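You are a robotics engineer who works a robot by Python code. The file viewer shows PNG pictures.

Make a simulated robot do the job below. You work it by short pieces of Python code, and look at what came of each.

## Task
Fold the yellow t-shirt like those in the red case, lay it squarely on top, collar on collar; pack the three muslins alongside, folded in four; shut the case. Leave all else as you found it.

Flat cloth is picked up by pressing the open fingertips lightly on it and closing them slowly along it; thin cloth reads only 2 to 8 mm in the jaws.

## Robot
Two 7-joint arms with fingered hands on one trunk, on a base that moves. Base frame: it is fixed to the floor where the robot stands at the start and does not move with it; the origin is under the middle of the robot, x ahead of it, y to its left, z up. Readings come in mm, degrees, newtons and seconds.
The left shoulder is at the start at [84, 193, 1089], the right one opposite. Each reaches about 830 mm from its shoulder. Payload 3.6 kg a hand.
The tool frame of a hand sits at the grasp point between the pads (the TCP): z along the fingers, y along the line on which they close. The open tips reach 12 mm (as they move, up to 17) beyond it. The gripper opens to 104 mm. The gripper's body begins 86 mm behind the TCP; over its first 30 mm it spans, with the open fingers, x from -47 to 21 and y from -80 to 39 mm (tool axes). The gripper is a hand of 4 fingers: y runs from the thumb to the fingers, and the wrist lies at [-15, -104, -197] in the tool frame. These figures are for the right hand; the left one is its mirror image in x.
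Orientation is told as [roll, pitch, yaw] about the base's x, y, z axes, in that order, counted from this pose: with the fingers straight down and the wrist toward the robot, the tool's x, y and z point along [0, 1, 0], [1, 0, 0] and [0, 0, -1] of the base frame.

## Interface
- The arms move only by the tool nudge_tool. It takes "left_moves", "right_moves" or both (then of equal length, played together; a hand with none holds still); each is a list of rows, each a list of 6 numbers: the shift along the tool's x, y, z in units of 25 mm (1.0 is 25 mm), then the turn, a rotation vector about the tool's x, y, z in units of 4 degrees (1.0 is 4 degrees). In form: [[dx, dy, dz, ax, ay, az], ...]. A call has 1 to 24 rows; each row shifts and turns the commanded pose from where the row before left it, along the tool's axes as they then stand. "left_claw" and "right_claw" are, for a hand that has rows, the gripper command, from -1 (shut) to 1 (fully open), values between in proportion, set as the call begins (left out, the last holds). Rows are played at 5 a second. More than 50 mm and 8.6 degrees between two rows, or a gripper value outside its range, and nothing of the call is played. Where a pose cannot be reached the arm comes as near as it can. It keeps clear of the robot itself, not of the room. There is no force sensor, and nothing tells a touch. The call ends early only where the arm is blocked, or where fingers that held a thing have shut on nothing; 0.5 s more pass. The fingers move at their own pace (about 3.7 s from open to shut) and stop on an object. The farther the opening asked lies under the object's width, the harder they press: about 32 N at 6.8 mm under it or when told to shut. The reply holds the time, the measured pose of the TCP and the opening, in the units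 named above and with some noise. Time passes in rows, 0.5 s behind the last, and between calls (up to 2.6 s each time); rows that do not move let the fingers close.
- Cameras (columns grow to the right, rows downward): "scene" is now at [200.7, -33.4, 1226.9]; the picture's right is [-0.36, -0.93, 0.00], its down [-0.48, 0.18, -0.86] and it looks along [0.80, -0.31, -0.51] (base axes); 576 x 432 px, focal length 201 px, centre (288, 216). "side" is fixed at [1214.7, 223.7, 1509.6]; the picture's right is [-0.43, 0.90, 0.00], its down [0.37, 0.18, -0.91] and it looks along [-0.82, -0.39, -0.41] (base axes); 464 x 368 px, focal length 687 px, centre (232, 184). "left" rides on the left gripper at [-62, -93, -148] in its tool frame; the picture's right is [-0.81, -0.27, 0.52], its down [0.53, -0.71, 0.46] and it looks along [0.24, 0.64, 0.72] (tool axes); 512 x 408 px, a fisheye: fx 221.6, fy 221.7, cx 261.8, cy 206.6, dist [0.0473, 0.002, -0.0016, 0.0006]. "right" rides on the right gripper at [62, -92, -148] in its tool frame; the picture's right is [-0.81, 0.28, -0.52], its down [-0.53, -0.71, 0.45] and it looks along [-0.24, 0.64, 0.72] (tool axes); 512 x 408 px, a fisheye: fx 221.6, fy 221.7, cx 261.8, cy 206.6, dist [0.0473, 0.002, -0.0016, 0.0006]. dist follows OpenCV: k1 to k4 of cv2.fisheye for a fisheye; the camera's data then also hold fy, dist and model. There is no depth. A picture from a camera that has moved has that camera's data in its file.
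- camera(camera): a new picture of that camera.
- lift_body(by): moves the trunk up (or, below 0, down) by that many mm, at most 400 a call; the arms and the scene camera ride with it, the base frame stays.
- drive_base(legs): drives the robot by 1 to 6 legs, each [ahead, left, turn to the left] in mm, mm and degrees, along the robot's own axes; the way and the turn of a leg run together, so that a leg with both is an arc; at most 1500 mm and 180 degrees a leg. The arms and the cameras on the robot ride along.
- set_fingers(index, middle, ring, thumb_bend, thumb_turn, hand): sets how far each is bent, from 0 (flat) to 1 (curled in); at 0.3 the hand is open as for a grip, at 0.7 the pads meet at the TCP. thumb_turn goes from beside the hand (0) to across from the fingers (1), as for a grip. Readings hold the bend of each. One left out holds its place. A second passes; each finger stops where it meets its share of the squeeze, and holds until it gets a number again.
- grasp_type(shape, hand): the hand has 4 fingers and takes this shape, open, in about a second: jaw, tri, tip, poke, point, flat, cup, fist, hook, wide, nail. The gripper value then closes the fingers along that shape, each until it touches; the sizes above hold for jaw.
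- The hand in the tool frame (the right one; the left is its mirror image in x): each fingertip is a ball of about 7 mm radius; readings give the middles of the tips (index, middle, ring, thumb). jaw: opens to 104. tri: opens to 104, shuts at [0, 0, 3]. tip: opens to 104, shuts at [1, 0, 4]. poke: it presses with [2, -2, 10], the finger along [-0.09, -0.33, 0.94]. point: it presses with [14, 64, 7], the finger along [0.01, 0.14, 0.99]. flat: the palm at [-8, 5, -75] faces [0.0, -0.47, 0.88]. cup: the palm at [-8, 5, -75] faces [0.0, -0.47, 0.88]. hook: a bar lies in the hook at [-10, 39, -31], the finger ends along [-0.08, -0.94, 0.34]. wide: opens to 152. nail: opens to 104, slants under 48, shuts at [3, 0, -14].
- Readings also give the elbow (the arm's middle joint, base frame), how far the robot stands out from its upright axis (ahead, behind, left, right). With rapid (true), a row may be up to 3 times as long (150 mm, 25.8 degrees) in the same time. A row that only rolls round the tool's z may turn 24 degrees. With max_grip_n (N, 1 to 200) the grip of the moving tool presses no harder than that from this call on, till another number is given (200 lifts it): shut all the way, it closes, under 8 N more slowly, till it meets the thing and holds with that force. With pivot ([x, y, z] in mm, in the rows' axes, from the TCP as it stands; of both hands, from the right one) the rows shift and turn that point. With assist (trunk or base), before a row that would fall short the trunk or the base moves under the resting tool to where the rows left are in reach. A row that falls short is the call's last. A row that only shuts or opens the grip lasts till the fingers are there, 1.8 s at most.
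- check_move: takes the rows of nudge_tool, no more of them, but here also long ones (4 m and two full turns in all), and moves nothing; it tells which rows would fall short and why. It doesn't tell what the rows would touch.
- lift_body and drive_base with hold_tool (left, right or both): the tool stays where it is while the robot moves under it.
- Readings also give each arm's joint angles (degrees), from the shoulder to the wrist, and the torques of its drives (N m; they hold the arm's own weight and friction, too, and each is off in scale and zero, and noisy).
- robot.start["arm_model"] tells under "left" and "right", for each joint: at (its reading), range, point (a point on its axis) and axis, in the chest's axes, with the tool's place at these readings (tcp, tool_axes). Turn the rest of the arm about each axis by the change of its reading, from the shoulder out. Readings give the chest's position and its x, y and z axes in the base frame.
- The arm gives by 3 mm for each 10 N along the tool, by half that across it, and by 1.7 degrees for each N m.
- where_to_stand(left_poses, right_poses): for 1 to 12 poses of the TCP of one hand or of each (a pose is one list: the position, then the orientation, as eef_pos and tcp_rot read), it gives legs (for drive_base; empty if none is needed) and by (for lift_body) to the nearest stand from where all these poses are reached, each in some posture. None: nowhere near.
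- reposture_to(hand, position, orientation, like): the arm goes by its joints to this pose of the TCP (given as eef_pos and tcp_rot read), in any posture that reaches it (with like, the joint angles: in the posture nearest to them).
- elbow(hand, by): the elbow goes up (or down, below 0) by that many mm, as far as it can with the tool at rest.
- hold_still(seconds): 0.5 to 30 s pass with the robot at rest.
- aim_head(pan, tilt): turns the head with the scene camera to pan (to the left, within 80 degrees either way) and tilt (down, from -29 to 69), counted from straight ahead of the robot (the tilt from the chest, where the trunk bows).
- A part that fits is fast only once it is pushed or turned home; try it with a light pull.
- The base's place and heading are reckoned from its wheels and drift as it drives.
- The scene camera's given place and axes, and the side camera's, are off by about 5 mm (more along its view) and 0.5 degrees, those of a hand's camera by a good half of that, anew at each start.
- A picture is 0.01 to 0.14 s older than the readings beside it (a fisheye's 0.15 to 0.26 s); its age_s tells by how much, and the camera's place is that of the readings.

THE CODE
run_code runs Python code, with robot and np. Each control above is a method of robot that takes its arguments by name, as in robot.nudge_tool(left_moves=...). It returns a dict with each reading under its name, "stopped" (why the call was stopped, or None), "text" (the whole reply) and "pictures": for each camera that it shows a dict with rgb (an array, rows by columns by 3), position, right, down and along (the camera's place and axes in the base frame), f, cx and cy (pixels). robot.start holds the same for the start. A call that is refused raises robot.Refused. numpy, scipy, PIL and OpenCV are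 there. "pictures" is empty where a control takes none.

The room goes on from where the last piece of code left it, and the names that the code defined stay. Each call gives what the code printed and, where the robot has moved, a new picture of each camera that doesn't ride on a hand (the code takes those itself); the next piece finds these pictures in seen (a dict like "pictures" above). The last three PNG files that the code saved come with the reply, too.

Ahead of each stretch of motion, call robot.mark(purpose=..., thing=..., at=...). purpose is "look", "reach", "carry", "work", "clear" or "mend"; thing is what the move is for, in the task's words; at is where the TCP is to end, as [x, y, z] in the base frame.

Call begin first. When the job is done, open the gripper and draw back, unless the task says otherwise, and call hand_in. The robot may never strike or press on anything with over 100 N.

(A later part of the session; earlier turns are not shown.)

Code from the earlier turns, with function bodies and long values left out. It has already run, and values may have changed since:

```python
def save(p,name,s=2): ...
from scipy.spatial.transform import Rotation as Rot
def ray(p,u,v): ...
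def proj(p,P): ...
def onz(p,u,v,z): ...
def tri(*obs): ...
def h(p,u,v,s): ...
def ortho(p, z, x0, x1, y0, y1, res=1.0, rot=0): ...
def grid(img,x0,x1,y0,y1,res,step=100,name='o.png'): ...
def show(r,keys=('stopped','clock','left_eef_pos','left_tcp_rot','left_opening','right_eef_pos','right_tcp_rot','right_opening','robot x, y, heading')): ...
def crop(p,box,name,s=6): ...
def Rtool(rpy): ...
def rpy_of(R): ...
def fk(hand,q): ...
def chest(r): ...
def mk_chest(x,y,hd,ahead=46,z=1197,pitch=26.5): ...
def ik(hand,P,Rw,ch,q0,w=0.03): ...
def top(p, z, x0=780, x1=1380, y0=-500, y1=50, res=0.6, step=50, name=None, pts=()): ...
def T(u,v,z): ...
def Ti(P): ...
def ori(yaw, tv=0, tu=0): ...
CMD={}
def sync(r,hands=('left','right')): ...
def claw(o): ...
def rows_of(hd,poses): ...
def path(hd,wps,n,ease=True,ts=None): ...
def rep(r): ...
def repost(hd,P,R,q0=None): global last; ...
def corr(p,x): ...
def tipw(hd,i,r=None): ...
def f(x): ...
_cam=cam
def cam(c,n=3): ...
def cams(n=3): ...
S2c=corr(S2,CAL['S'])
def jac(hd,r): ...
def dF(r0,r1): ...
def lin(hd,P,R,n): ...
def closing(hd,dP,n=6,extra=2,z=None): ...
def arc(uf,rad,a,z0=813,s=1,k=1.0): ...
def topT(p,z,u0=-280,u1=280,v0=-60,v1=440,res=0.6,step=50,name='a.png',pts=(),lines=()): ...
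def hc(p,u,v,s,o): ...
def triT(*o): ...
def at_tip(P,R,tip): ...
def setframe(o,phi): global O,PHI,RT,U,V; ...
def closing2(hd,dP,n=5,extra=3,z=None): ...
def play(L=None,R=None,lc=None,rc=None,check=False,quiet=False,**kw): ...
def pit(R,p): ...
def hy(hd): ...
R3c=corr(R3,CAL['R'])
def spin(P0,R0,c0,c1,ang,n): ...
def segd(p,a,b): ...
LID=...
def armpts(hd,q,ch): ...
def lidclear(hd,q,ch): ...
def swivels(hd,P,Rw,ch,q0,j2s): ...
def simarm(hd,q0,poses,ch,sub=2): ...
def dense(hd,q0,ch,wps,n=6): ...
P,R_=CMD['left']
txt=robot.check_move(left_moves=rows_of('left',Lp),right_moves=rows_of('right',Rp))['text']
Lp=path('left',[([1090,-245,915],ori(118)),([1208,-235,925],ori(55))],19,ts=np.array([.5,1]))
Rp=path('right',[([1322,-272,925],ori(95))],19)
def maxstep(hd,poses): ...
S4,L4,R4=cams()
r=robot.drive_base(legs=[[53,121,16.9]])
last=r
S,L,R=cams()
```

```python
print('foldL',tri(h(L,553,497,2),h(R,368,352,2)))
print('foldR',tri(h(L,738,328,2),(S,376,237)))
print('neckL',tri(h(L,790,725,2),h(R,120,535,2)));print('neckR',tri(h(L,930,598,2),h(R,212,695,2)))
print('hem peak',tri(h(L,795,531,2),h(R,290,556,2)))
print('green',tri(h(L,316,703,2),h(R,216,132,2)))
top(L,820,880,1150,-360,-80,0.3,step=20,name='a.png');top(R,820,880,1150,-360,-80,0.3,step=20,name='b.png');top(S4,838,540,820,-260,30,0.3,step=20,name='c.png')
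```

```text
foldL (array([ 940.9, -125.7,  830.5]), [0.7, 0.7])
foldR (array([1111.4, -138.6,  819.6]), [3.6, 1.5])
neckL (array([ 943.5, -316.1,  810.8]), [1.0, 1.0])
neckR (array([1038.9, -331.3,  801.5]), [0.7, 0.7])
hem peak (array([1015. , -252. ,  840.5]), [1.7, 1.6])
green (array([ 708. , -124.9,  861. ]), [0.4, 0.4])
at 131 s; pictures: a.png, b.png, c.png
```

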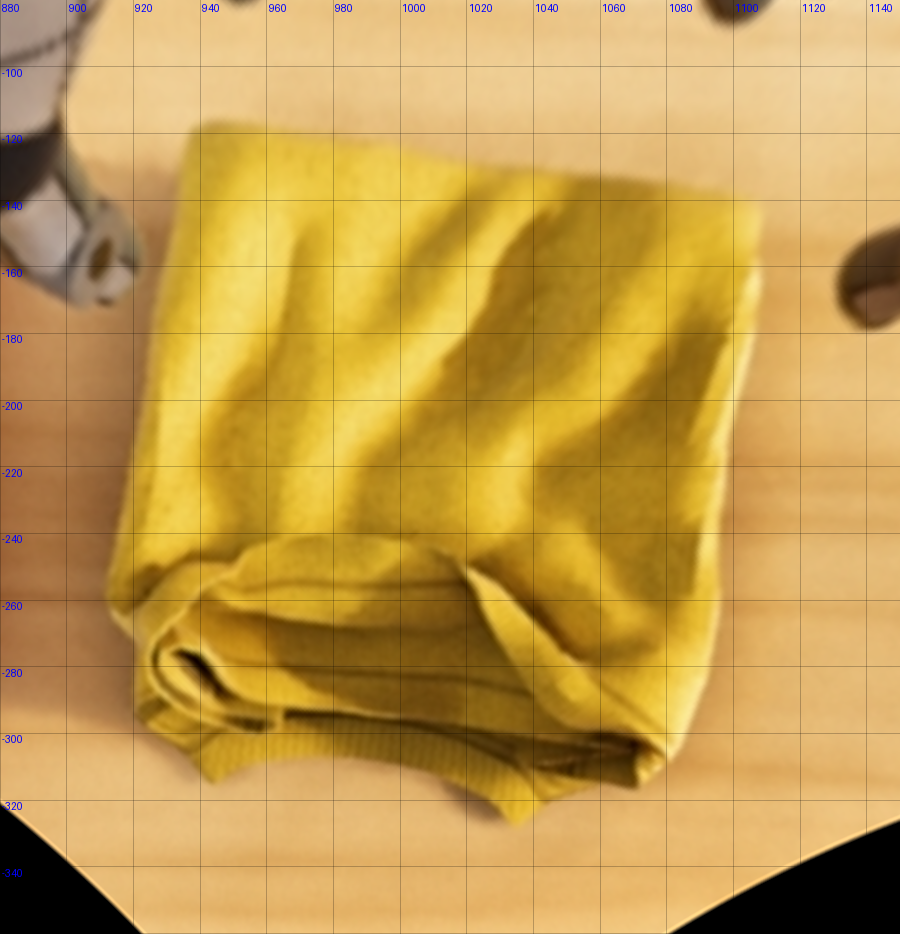

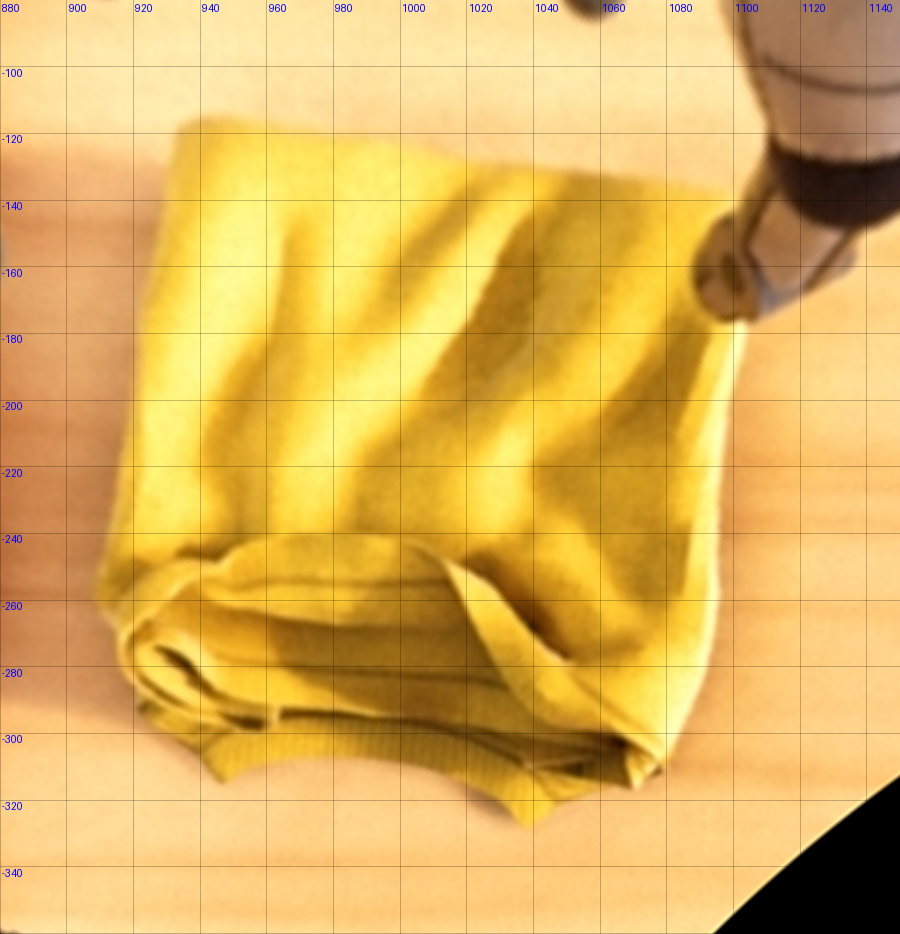

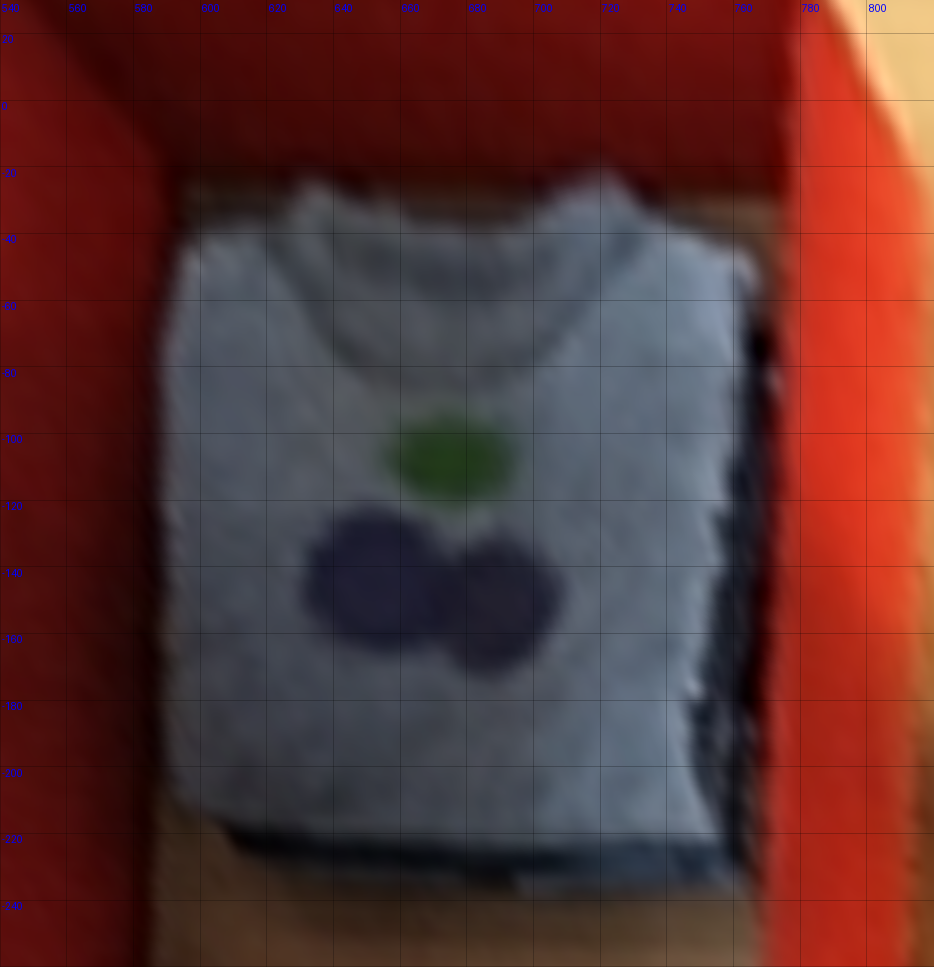

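```python
setframe([1022,-129.5],-7.6)
robot.mark(purpose='reach',thing='folded yellow t-shirt, its fold',at=T(58,-20,815).tolist())
YL,YR=72,108
def G(yaw,p,u,v,z): return (T(u,v,z),pit(ori(yaw),p))
Lp=path('left',[G(YL,8,-56,-19,865),G(YL,8,-56,-19,815)],9)
Rp=path('right',[G(YR,8,57,-19,865),G(YR,8,57,-19,815)],9)
txt=robot.check_move(left_moves=rows_of('left',Lp),right_moves=rows_of('right',Rp))['text']; print(txt[:200])
r=play(L=Lp,R=Rp)
S,L,R=cams(); save(L,'l.png');save(R,'r.png')
```

```text
every row is in reach
left fingertips at the last pose, as now bent (base frame): [[981.0, -118.0, 807.0], [966.0, -111.0, 807.0], [952.0, -103.0, 811.0], [951.0, -168.0, 816.0]]
right fingertips at t
t=133.0 stopped=None
 left uvz=[-56.1 -19.6 815.8] err=[-0.1 -0.6  0.8] ang=0.1 open=45.5 q=[69.2, -2.5, -76.1, 58.8, 38.9, -55.2, 23.3] el=[-246. -326. 1082.]
   tips=[[-6.3, 29.4, 4.4], [11.1, 29.2, 3.6], [27.0, 30.0, -0.2], [0.6, -30.1, 2.9]] tq=[12.82, -4.32, 4.2, 4.06, -0.21, 0.3, 0.23]
 right uvz=[ 56.2 -18.4 817.1] err=[-0.8  0.6  2.1] ang=0.4 open=43.9 q=[37.4, 47.2, -41.5, 102.0, 27.8, -65.0, 46.2] el=[ 329. -254. 1063.]
   tips=[[6.7, 29.3, 4.2], [-11.6, 28.8, 3.2], [-28.1, 30.0, 0.2], [-0.7, -31.1, 3.6]] tq=[6.24, 3.93, 4.31, 4.13, 0.12, 0.27, -0.08] 
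 chest [948.4, -642.9, 1272.9] [951.6, -659.2, 104.3]
at 133 s; pictures: scene, side, l.png, r.png
```

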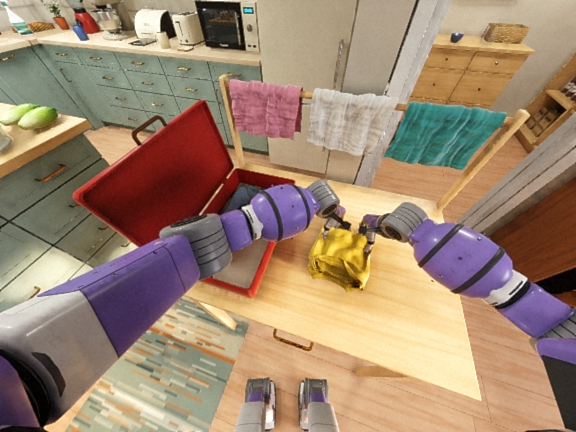

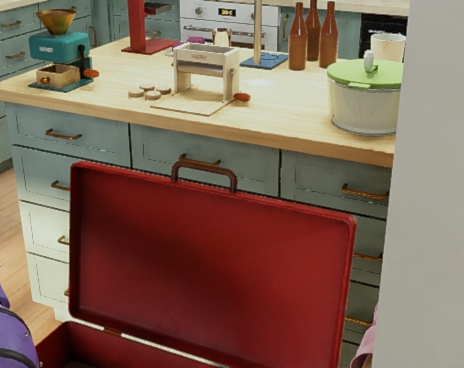

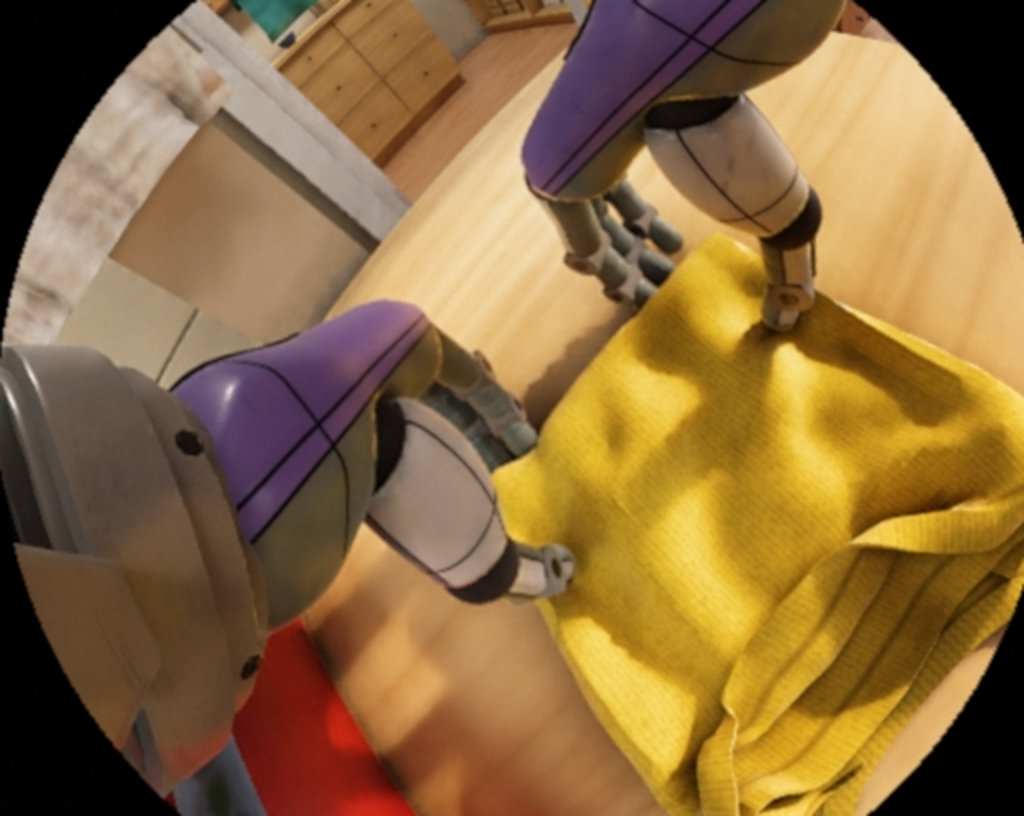

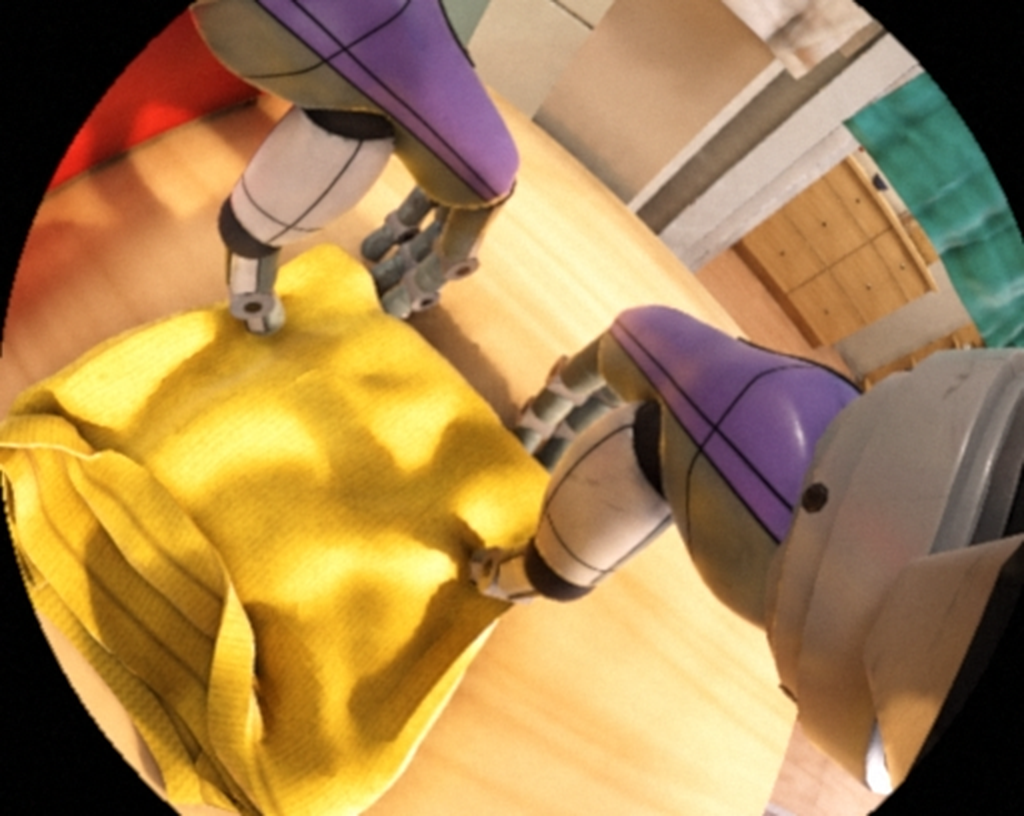

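```python
def scoop(hd,yaw,p0,p1,shift,z,n=8,extra=2):
    P,R_=CMD[hd]; d=hy(hd); out=[]
    for i in range(1,n+extra+1):
        t=min((i+.7)/(n+.7),1); Q=P+d*shift*t; Q[2]=z
        out.append((Q,pit(ori(yaw),p0+(p1-p0)*t)))
    return out
r=play(L=scoop('left',YL,8,16,-16,814.5),R=scoop('right',YR,8,16,-16,815),lc=0,rc=0,max_grip_n=20)
S,L,R=cams(); crop(L,(200,130,440,320),'l0.png',4)
robot.mark(purpose='carry',thing='folded yellow t-shirt',at=[725,-195,868])
Lp=path('left',[G(YL,12,-60,-42,850),G(YL,5,-60,-75,905)],6)
Rp=path('right',[G(YR,12,61,-42,850),G(YR,5,61,-75,905)],6)
r=play(L=Lp,R=Rp)
S,L,R=cams(); save(L,'l.png');save(R,'r.png')
```

```text
t=135.5 stopped=None
 left uvz=[-59.6 -34.7 815.7] err=[ 1.3 -0.5  1.2] ang=0.1 open=3.6 q=[75.0, -4.6, -83.3, 54.3, 50.4, -59.2, 22.9] el=[-240. -309. 1105.]
   tips=[[-6.2, 8.6, 4.6], [10.4, 6.6, 4.8], [27.3, 0.9, 0.8], [-0.5, -19.0, 4.1]] tq=[14.4, -1.61, 3.95, 1.53, -0.62, -0.14, 0.06]
 right uvz=[ 60.5 -34.6 816.3] err=[-1.4 -0.4  1.3] ang=0.2 open=0.0 q=[40.6, 46.4, -42.3, 100.2, 35.2, -72.1, 42.8] el=[ 320. -244. 1065.]
   tips=[[5.4, 4.6, 4.9], [-11.6, 4.0, 4.9], [-28.0, 0.6, 0.9], [0.4, -16.7, 4.2]] tq=[8.08, 5.06, 5.4, 3.4, -0.52, -0.15, -0.22] 
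 chest [948.4, -642.4, 1272.4] [951.6, -659.2, 104.3]
t=137.3 stopped=None
 left uvz=[-59.7 -75.5 905.4] err=[ 0.3 -0.5  0.4] ang=0.1 open=0.3 q=[77.9, 11.9, -83.1, 92.7, 40.6, -66.9, 42.4] el=[-328. -334. 1117.]
   tips=[[-1.3, 7.0, 3.6], [10.9, 4.1, 5.7], [26.5, -0.2, 0.3], [-1.6, -14.4, 3.4]] tq=[14.26, -1.46, 7.07, 2.57, -0.8, 0.01, 0.14]
 right uvz=[ 59.9 -75.7 905.5] err=[-1.1 -0.7  0.5] ang=0.1 open=0.0 q=[33.7, 56.4, -36.8, 126.9, 28.5, -78.3, 55.9] el=[ 369. -262. 1093.]
   tips=[[6.3, 3.7, 4.0], [-8.0, 3.5, 4.7], [-27.8, -0.2, -0.6], [1.7, -16.8, 3.9]] tq=[7.66, 5.62, 6.47, 3.89, -0.69, -0.08, -0.19] 
 chest [948.4, -642.1, 1272.2] [951.6, -659.2, 104.3]
at 137 s; pictures: scene, side, l0.png, l.png, r.png
```

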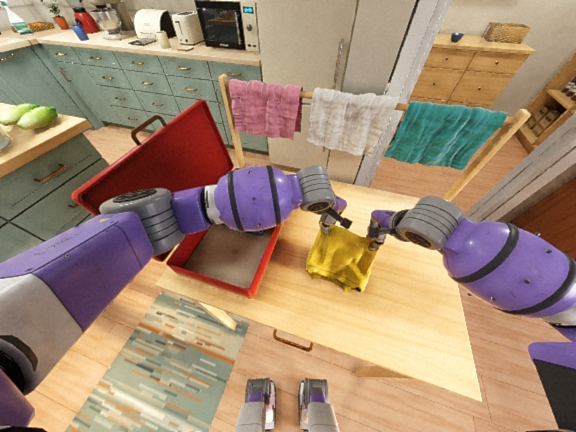

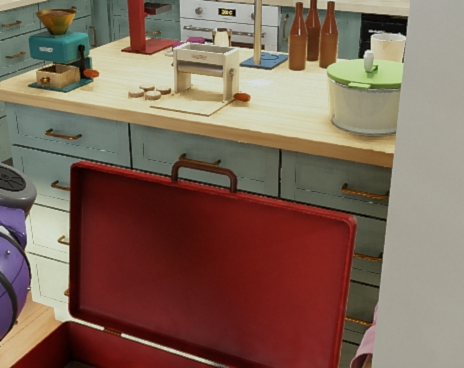

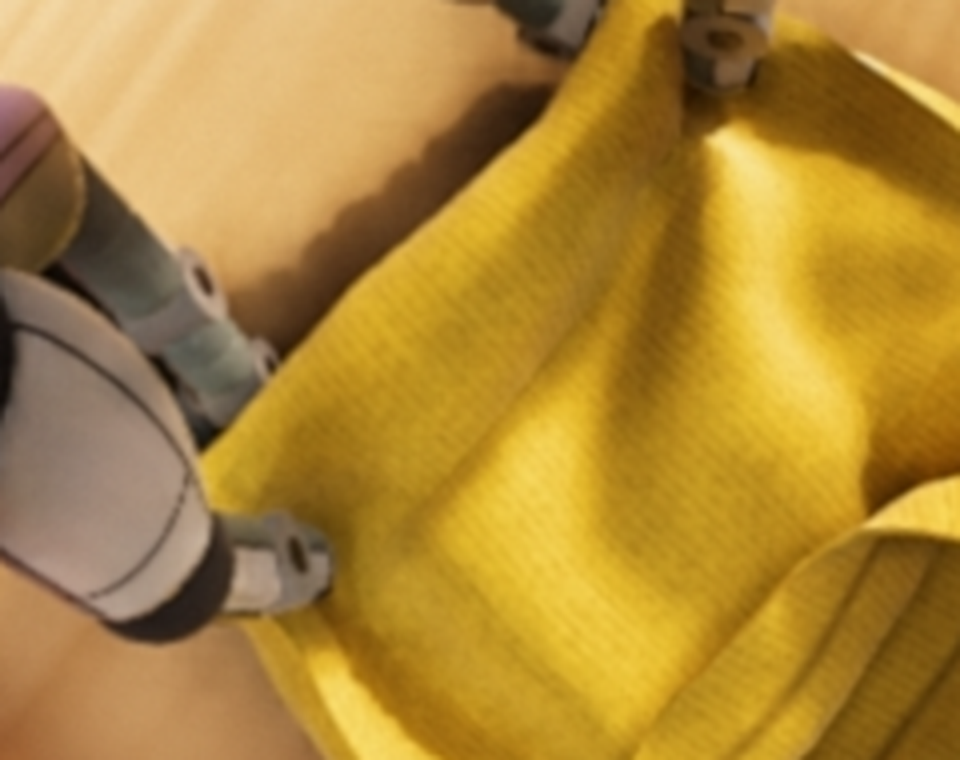

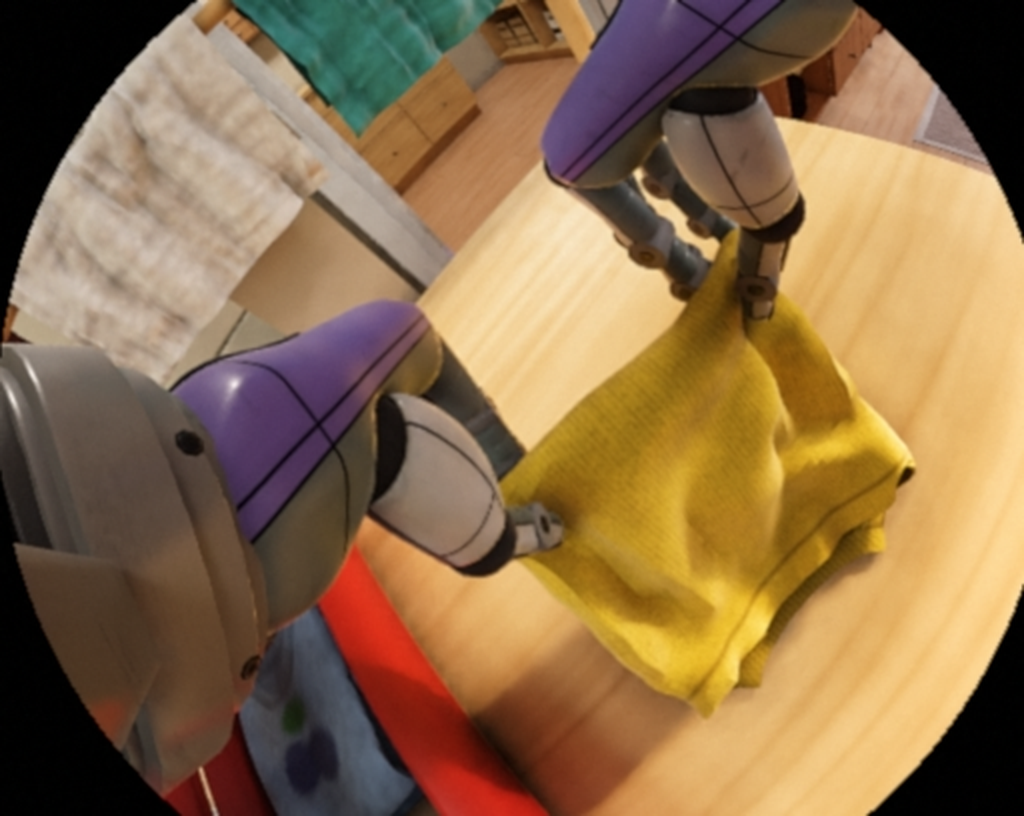

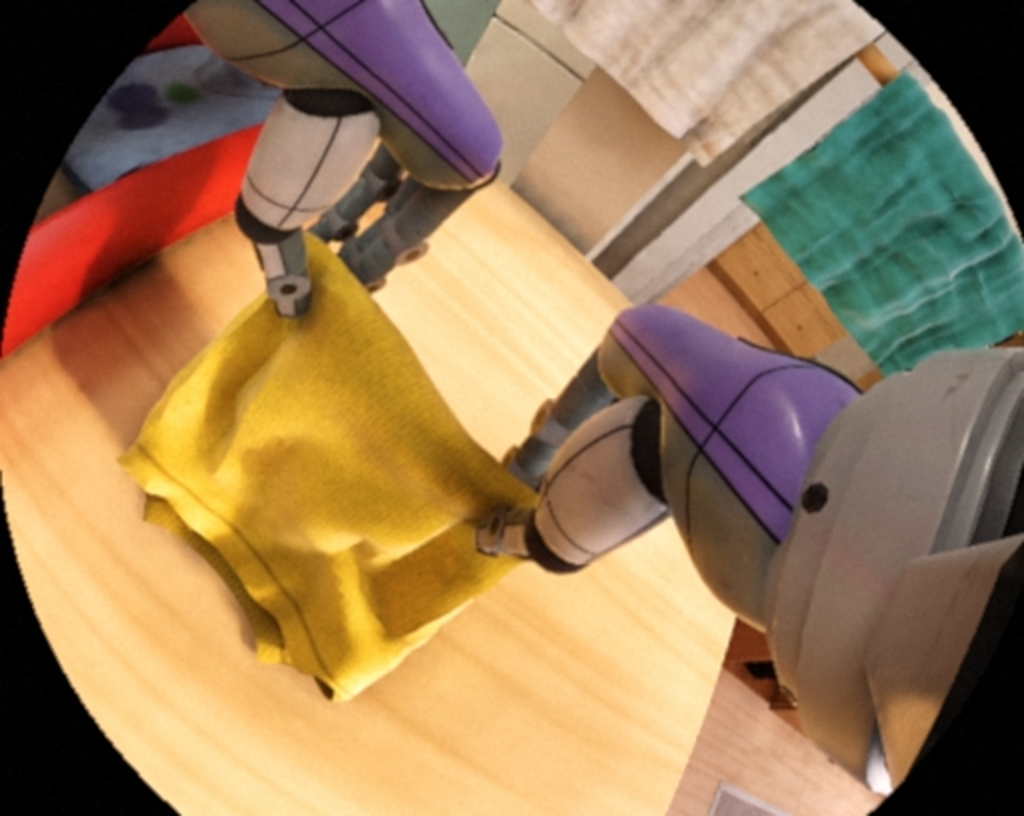

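```python
def bar(C,phi,tu,half=60.5,yl=72,yr=108):
    Rz=Rot.from_euler('z',phi,degrees=True).as_matrix(); Rx=Rot.from_euler('x',tu,degrees=True).as_matrix()
    C=np.array(C,float)
    return (C-half*Rz[:,0],Rz@Rx@Rtool([0,0,yl])),(C+half*Rz[:,0],Rz@Rx@Rtool([0,0,yr]))
def bars(lst,n,**kw):
    ts=kw.pop('ts',None); ease=kw.pop('ease',True)
    W=[bar(*a,**kw) for a in lst]
    if ts is None:
        Cs=[(CMD['left'][0]+CMD['right'][0])/2]+[np.array(a[0],float) for a in lst]
        d=np.linalg.norm(np.diff(Cs,axis=0),axis=1)+5; ts=np.cumsum(d)/d.sum()
    return path('left',[w[0] for w in W],n,ts=ts,ease=ease),path('right',[w[1] for w in W],n,ts=ts,ease=ease)
def simrep(Lp,Rp,step=3):
    ch=chest(last)
    for hd,ps in(('left',Lp),('right',Rp)):
        if ps is None: continue
        o=simarm(hd,last[hd+'_joint angles'],ps,ch)
        print(hd,'lid',[lidclear(hd,x[0],ch) for x in o[::step]+o[-1:]],'err',round(max(x[1] for x in o),1),'qend',o[-1][0].round(0),'elbow',armpts(hd,o[-1][0],ch)[1].round(0))
Lp,Rp=bars([([1005,-225,990],-7,0),([940,-190,1062],-5,8),([790,-110,1068],-3,14),([672,-62,1050],-2,20)],22)
simrep(Lp,Rp)
sv=dict(CMD); CMD['left']=Lp[-1];CMD['right']=Rp[-1]
L2_,R2_=bars([([672,-45,1005],-2,22),([670,-120,975],-2,28),([668,-175,920],-2,32),([667,-195,872],-2,35)],12); CMD.update(sv)
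simrep(Lp+L2_,Rp+R2_)
```

```text
left lid [162, 144, 126, 100, 96, 97, 89, 78, 78] err 0.0 qend [ 85.  44. -66.  78.  72. -39.  -6.] elbow [ 509. -499. 1187.]
right lid [532, 534, 523, 467, 394, 324, 263, 219, 219] err 0.0 qend [ 79.   1. -61.  77.   4. -81.  55.] elbow [1041. -307. 1131.]
left lid [162, 144, 126, 100, 96, 97, 89, 78, 61, 39, 39, 38, 38] err 0.0 qend [ 36.  53. -45.  93.  27.  -3.  14.] elbow [ 508. -650. 1078.]
right lid [532, 534, 523, 467, 394, 324, 263, 219, 206, 202, 190, 186, 186] err 0.0 qend [ 56.   0. -84.  80. -33. -83.  82.] elbow [1053. -391. 1025.]
at 137 s; pictures: none, as the robot has not moved
```

```python
def foreclear(hd,q,ch):
    A=armpts(hd,q,ch); return round(min(segd(p,A[i],A[i+1]) for p in LID for i in range(2)))
ch=chest(last)
Lp,Rp=bars([([1005,-225,990],-7,0),([940,-190,1062],-5,8),([790,-110,1068],-3,14),([672,-62,1050],-2,20)],22)
sv=dict(CMD); CMD['left']=Lp[-1];CMD['right']=Rp[-1]
L2_,R2_=bars([([672,-45,1005],-2,22),([670,-120,975],-2,26),([668,-175,920],-2,28),([667,-195,872],-2,30)],12,yl=76,yr=112); CMD.update(sv)
for x in swivels('left',*CMD['left'],ch,last['left_joint angles'],[8,2,-3,-7,-10]):
    o=simarm('left',x[0],Lp+L2_,ch)
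    print(x[0],x[1],x[2],[foreclear('left',y[0],ch) for y in o[::3]],max(y[1] for y in o).round(1),o[-1][0].round(0),armpts('left',o[-1][0],ch)[1].round(0))
```

```text
[ 64.   8. -66.  93.  31. -76.  29.] 0.0 [ 681. -448. 1061.] [178, 166, 151, 124, 101, 89, 75, 64, 71, 64, 50, 53] 0.0 [ 31.  48. -35.  95.  45. -15.  -5.] [ 524. -655. 1058.]
[ 54.   2. -53.  93.  22. -82.  18.] 0.0 [ 718. -475. 1026.] [215, 207, 194, 160, 133, 119, 101, 83, 79, 73, 58, 53] 0.0 [ 23.  36. -16.  95.  57. -26. -31.] [ 573. -663. 1013.]
[ 48.  -3. -45.  93.  16. -84.  10.] 0.0 [ 748. -492. 1010.] [244, 239, 227, 199, 166, 141, 122, 94, 79, 75, 58, 53] 0.0 [ 21.  25.  -3.  95.  58. -37. -44.] [ 621. -658.  985.]
[ 44.  -7. -40.  93.  11. -86.   4.] 0.0 [ 771. -503. 1003.] [270, 267, 255, 225, 194, 162, 132, 97, 79, 75, 58, 53] 0.0 [ 21.  17.   4.  95.  56. -44. -51.] [ 655. -647.  971.]
[ 42. -10. -36.  93.   8. -86.   0.] 0.0 [ 788. -510. 1000.] [288, 287, 275, 244, 211, 176, 137, 98, 79, 75, 58, 53] 0.0 [ 22.  12.   9.  95.  55. -48. -55.] [ 676. -638.  965.]
at 137 s; pictures: none, as the robot has not moved
```

```python
crop(S,(55,85,290,310),'s.png',5)
save(R3c,'r.png',2)
print('near top',tri((S,75,197),h(R3c,712,40,2)))
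print('far top',tri((S,204,100),h(R3c,864,208,2),h(S2c,122,252,3),(S4,81,112)))
print('near bot',tri((S,166,262),h(R3c,613,152,2),h(S2c,55,888,3)))
print('case near right top',tri(h(S2c,428,897,3),h(R3c,562,240,2)))
```

```text
near top (array([ 495.5, -401.4, 1119.9]), [0.8, 0.4])
far top (array([ 537.4,  -14.7, 1124.1]), [3.2, 5.0, 3.1, 3.0])
near bot (array([ 549.4, -404.4,  882.8]), [0.9, 0.9, 1.5])
case near right top (array([ 734.9, -396.2,  788.9]), [3.5, 2.8])
at 137 s; pictures: s.png, r.png
```

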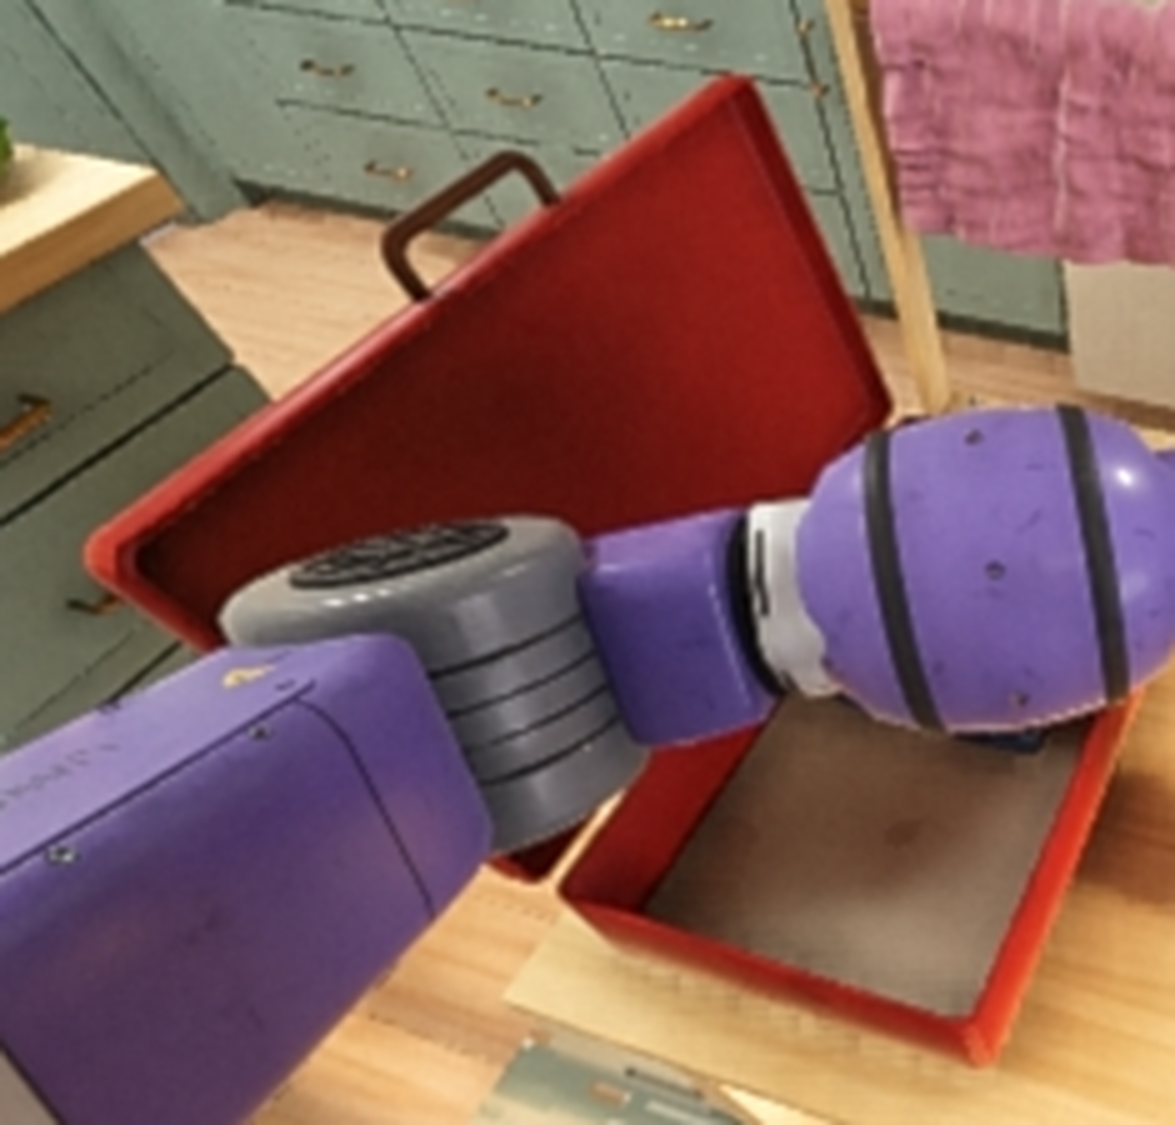

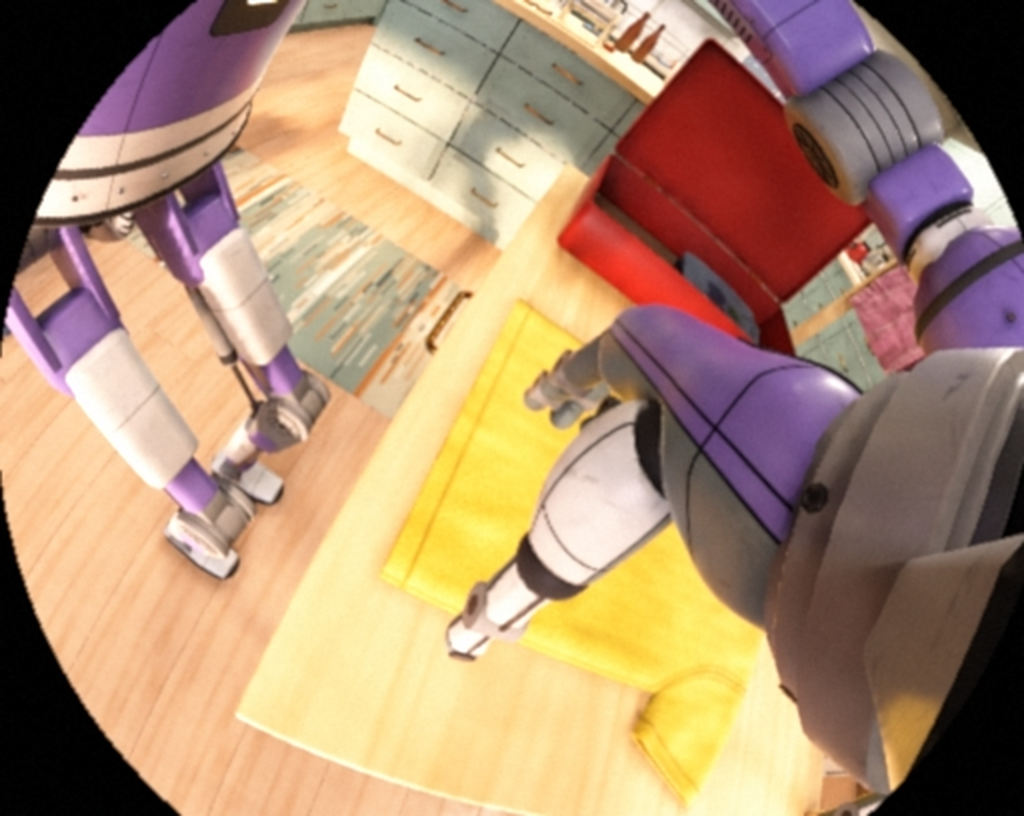

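```python
LID=[np.array([x+0.035*(y+404)-(0 if y<-390 or y>0 or z>1100 else 18),y,z]) for y in np.linspace(-404,8,18) for x,z in((549,883),(538,930),(527,980),(516,1030),(505,1075),(495,1120))]+[np.array([488,y,1148.]) for y in(-250,-200,-150)]
r=robot.elbow(hand='left',by=-112); last=r; rep(r); sync(r)
Lp,Rp=bars([([1005,-225,990],-7,0),([940,-190,1062],-5,8),([790,-110,1068],-3,14),([676,-62,1062],-2,18)],22,yl=76,yr=112)
ch=chest(last); o=simarm('left',last['left_joint angles'],Lp,ch); print([foreclear('left',y[0],ch) for y in o[::3]],maxstep('left',Lp))
txt=robot.check_move(left_moves=rows_of('left',Lp),right_moves=rows_of('right',Rp))['text']; print(txt[:200])
if txt.startswith('every row') and min(foreclear('left',y[0],ch) for y in o)>70:
    r=play(L=Lp,R=Rp)
    S,L,R=cams(); save(L,'l.png');save(R,'r.png');crop(S,(120,100,340,300),'s.png',5)
```

```text
t=138.9 stopped=None
 left uvz=[-59.9 -75.7 904.4] err=[ 0.1 -0.7 -0.6] ang=0.3 open=0.0 q=[48.7, -2.0, -46.2, 92.8, 17.0, -83.6, 11.0] el=[-230. -394. 1012.]
   tips=[[-1.3, 7.0, 3.6], [10.9, 4.1, 5.7], [26.5, -0.2, 0.3], [-1.6, -14.4, 3.4]] tq=[11.64, -4.39, 3.49, 5.94, -0.91, 0.27, 0.13]
 right uvz=[ 60.3 -75.5 905.4] err=[-0.7 -0.5  0.4] ang=0.2 open=0.0 q=[33.8, 56.3, -36.8, 126.7, 28.7, -78.4, 55.8] el=[ 369. -262. 1094.]
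   tips=[[6.3, 3.7, 4.0], [-8.0, 3.5, 4.7], [-27.8, -0.2, -0.6], [2.9, -17.3, 3.8]] tq=[7.3, 5.56, 6.38, 4.01, -0.88, -0.04, -0.18] 
 chest [948.8, -642.1, 1272.3] [951.6, -659.2, 104.3]
[234, 231, 219, 189, 159, 136, 113, 95] (np.float64(29.356273447563275), np.float64(2.1208830434602017))
every row is in reach
left fingertips at the last pose, as now bent (base frame): [[618.0, -54.0, 1061.0], [605.0, -53.0, 1060.0], [589.0, -54.0, 1064.0], [612.0, -74.0, 1056.0]]
right fingertips at t
t=143.8 stopped=None
 left uvz=[-413.3   13.5 1063.1] err=[-1.2 -1.8  1.1] ang=0.5 open=0.0 q=[71.0, 32.8, -34.7, 80.0, 54.0, -58.7, -8.1] el=[-423. -416. 1126.]
   tips=[[-1.1, 8.0, 3.5], [10.9, 4.5, 5.5], [26.5, -0.2, 0.3], [-0.9, -13.8, 3.1]] tq=[15.94, 4.58, 6.38, 3.52, -0.77, 1.05, 0.17]
 right uvz=[-292.3   25.6 1062.9] err=[-0.7 -1.5  0.9] ang=0.3 open=0.0 q=[80.1, 2.4, -58.9, 78.6, 8.6, -81.7, 49.1] el=[  46. -167. 1138.]
   tips=[[5.4, 3.9, 4.7], [-6.2, 3.7, 5.8], [-27.8, -0.2, -0.6], [3.1, -15.7, 4.2]] tq=[15.68, -1.72, 6.0, 4.35, -1.4, 0.1, -0.15] 
 chest [948.1, -642.0, 1272.4] [951.6, -659.2, 104.3]
at 144 s; pictures: scene, side, l.png, r.png, s.png
```

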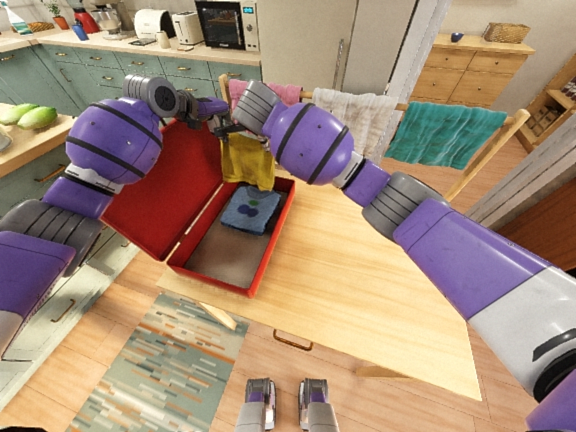

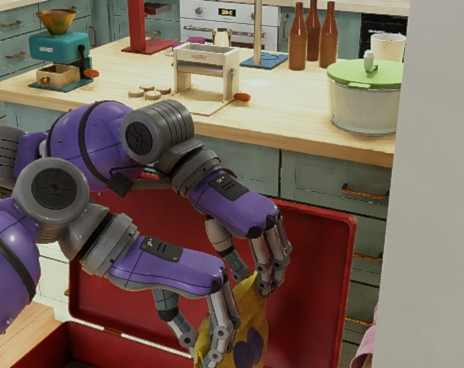

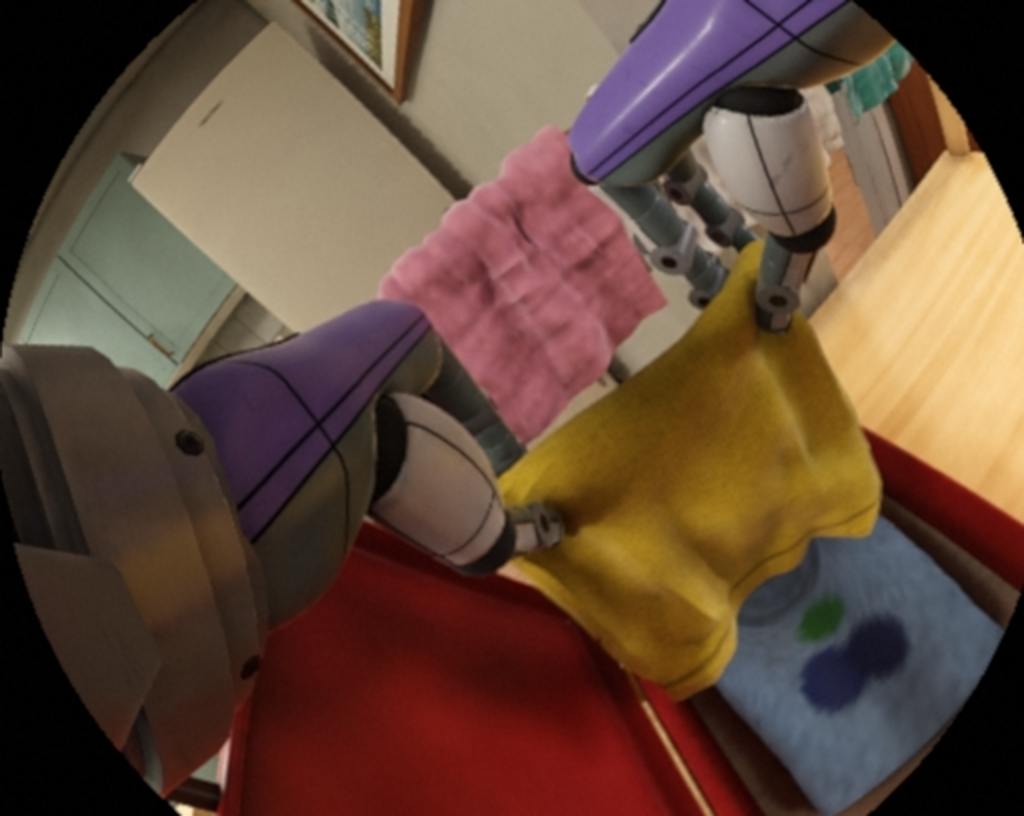

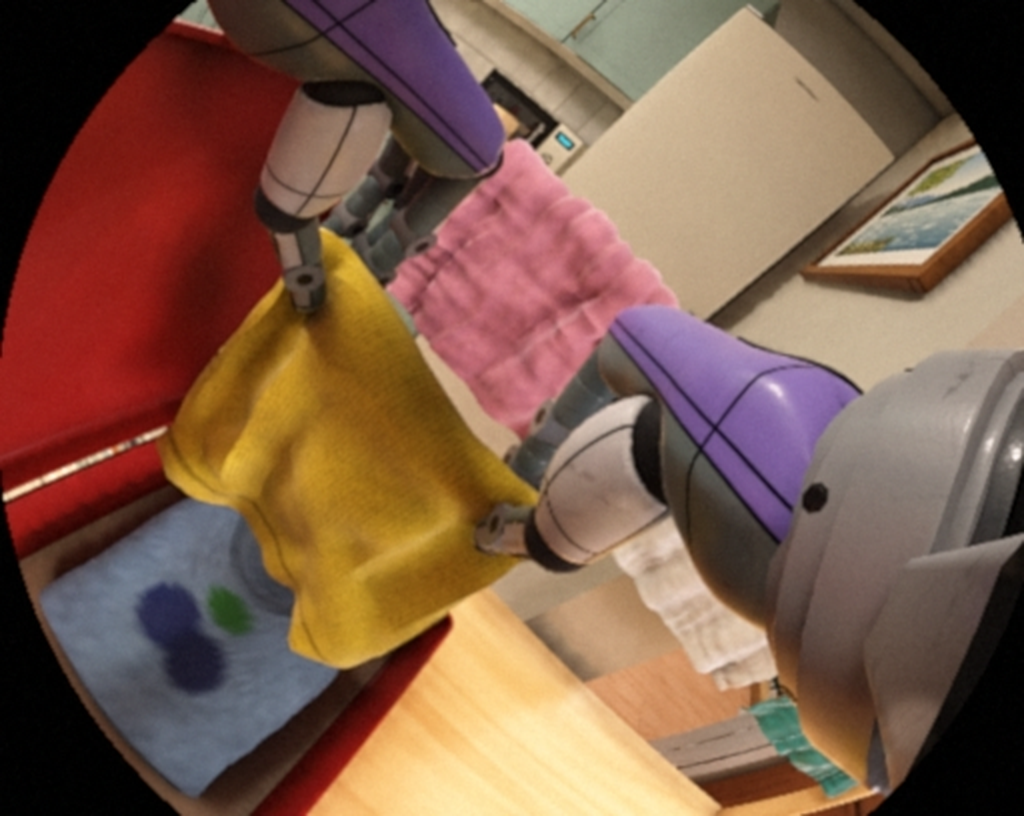

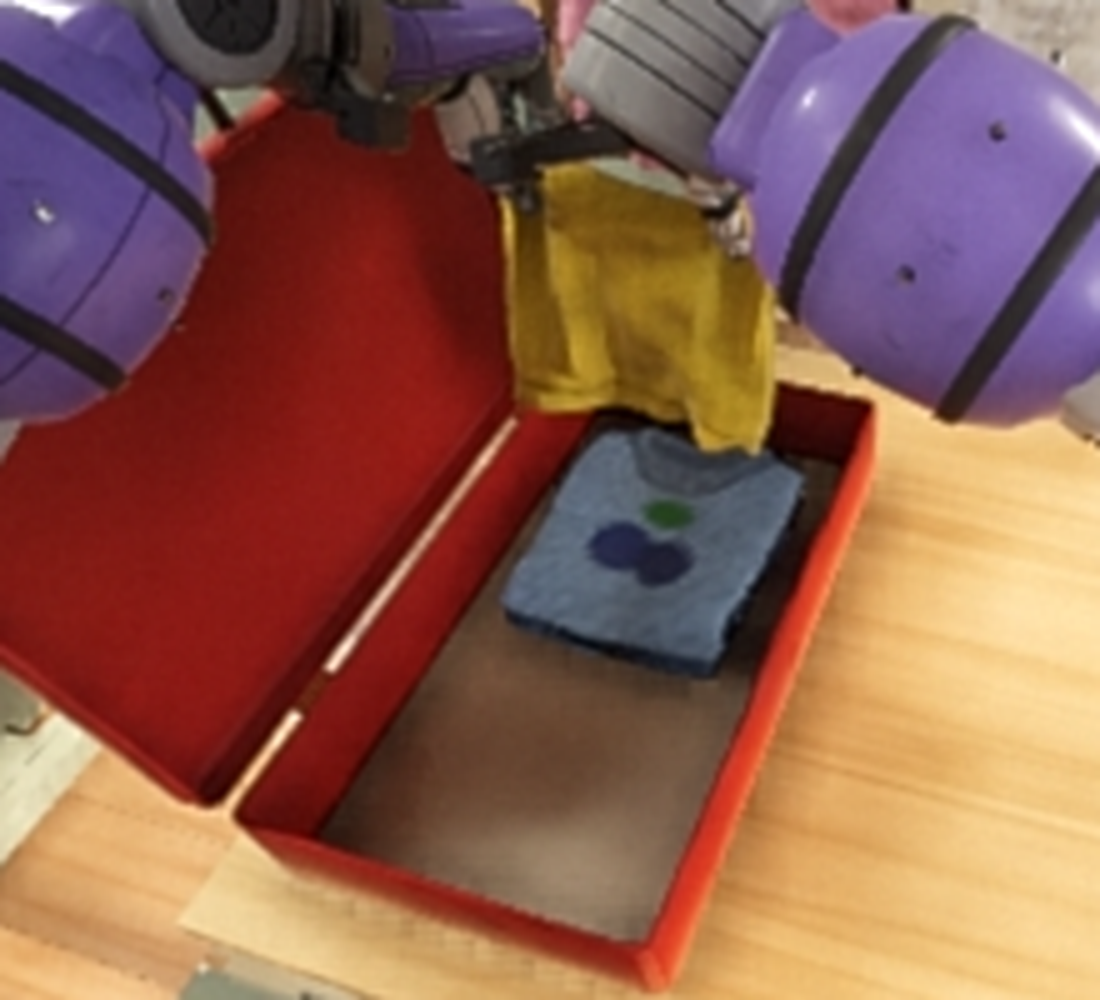

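```python
oS=(120,100)
print('hemL',tri(h(L,680,698,2),h(R,172,478,2),hc(S,522,408,5,oS)))
print('hemR',tri(h(L,866,535,2),h(R,340,668,2),hc(S,758,450,5,oS)))
print('hem mid R',tri(h(L,812,540,2),h(R,291,645,2),hc(S,700,447,5,oS)))
print('green',tri(h(L,821,618,2),h(R,229,610,2),hc(S,668,514,5,oS)))
print('stack NL',tri(h(L,832,812,2),h(R,42,595,2),hc(S,503,603,5,oS)))
print('stack NR',tri(h(L,1003,628,2),h(R,188,795,2),hc(S,718,662,5,oS)))
print('case FR top',tri(h(L,864,428,2),h(R,452,617,2),hc(S,873,400,5,oS)))
top(S,836,540,820,-280,30,0.3,step=20,name='a.png');top(R,836,540,820,-280,30,0.3,step=20,name='b.png')
D=_cam('side'); crop(D,(130,220,330,368),'d.png',5)
```

```text
hemL (array([ 592.7, -111.2,  919.4]), [6.4, 9.7, 1.4])
hemR (array([ 743.1, -102. ,  901.6]), [15.0, 7.9, 3.1])
hem mid R (array([ 711.6, -102.3,  906.8]), [12.0, 13.2, 0.5])
green (array([ 678.6, -106.7,  836.4]), [0.4, 0.6, 0.1])
stack NL (array([ 599.4, -209.6,  835.9]), [1.7, 1.8, 0.2])
stack NR (array([ 751.5, -212. ,  825.8]), [3.5, 3.8, 0.3])
case FR top (array([797.7, -34.7, 903. ]), [19.4, 15.1, 4.4])
at 147 s; pictures: a.png, b.png, d.png
```

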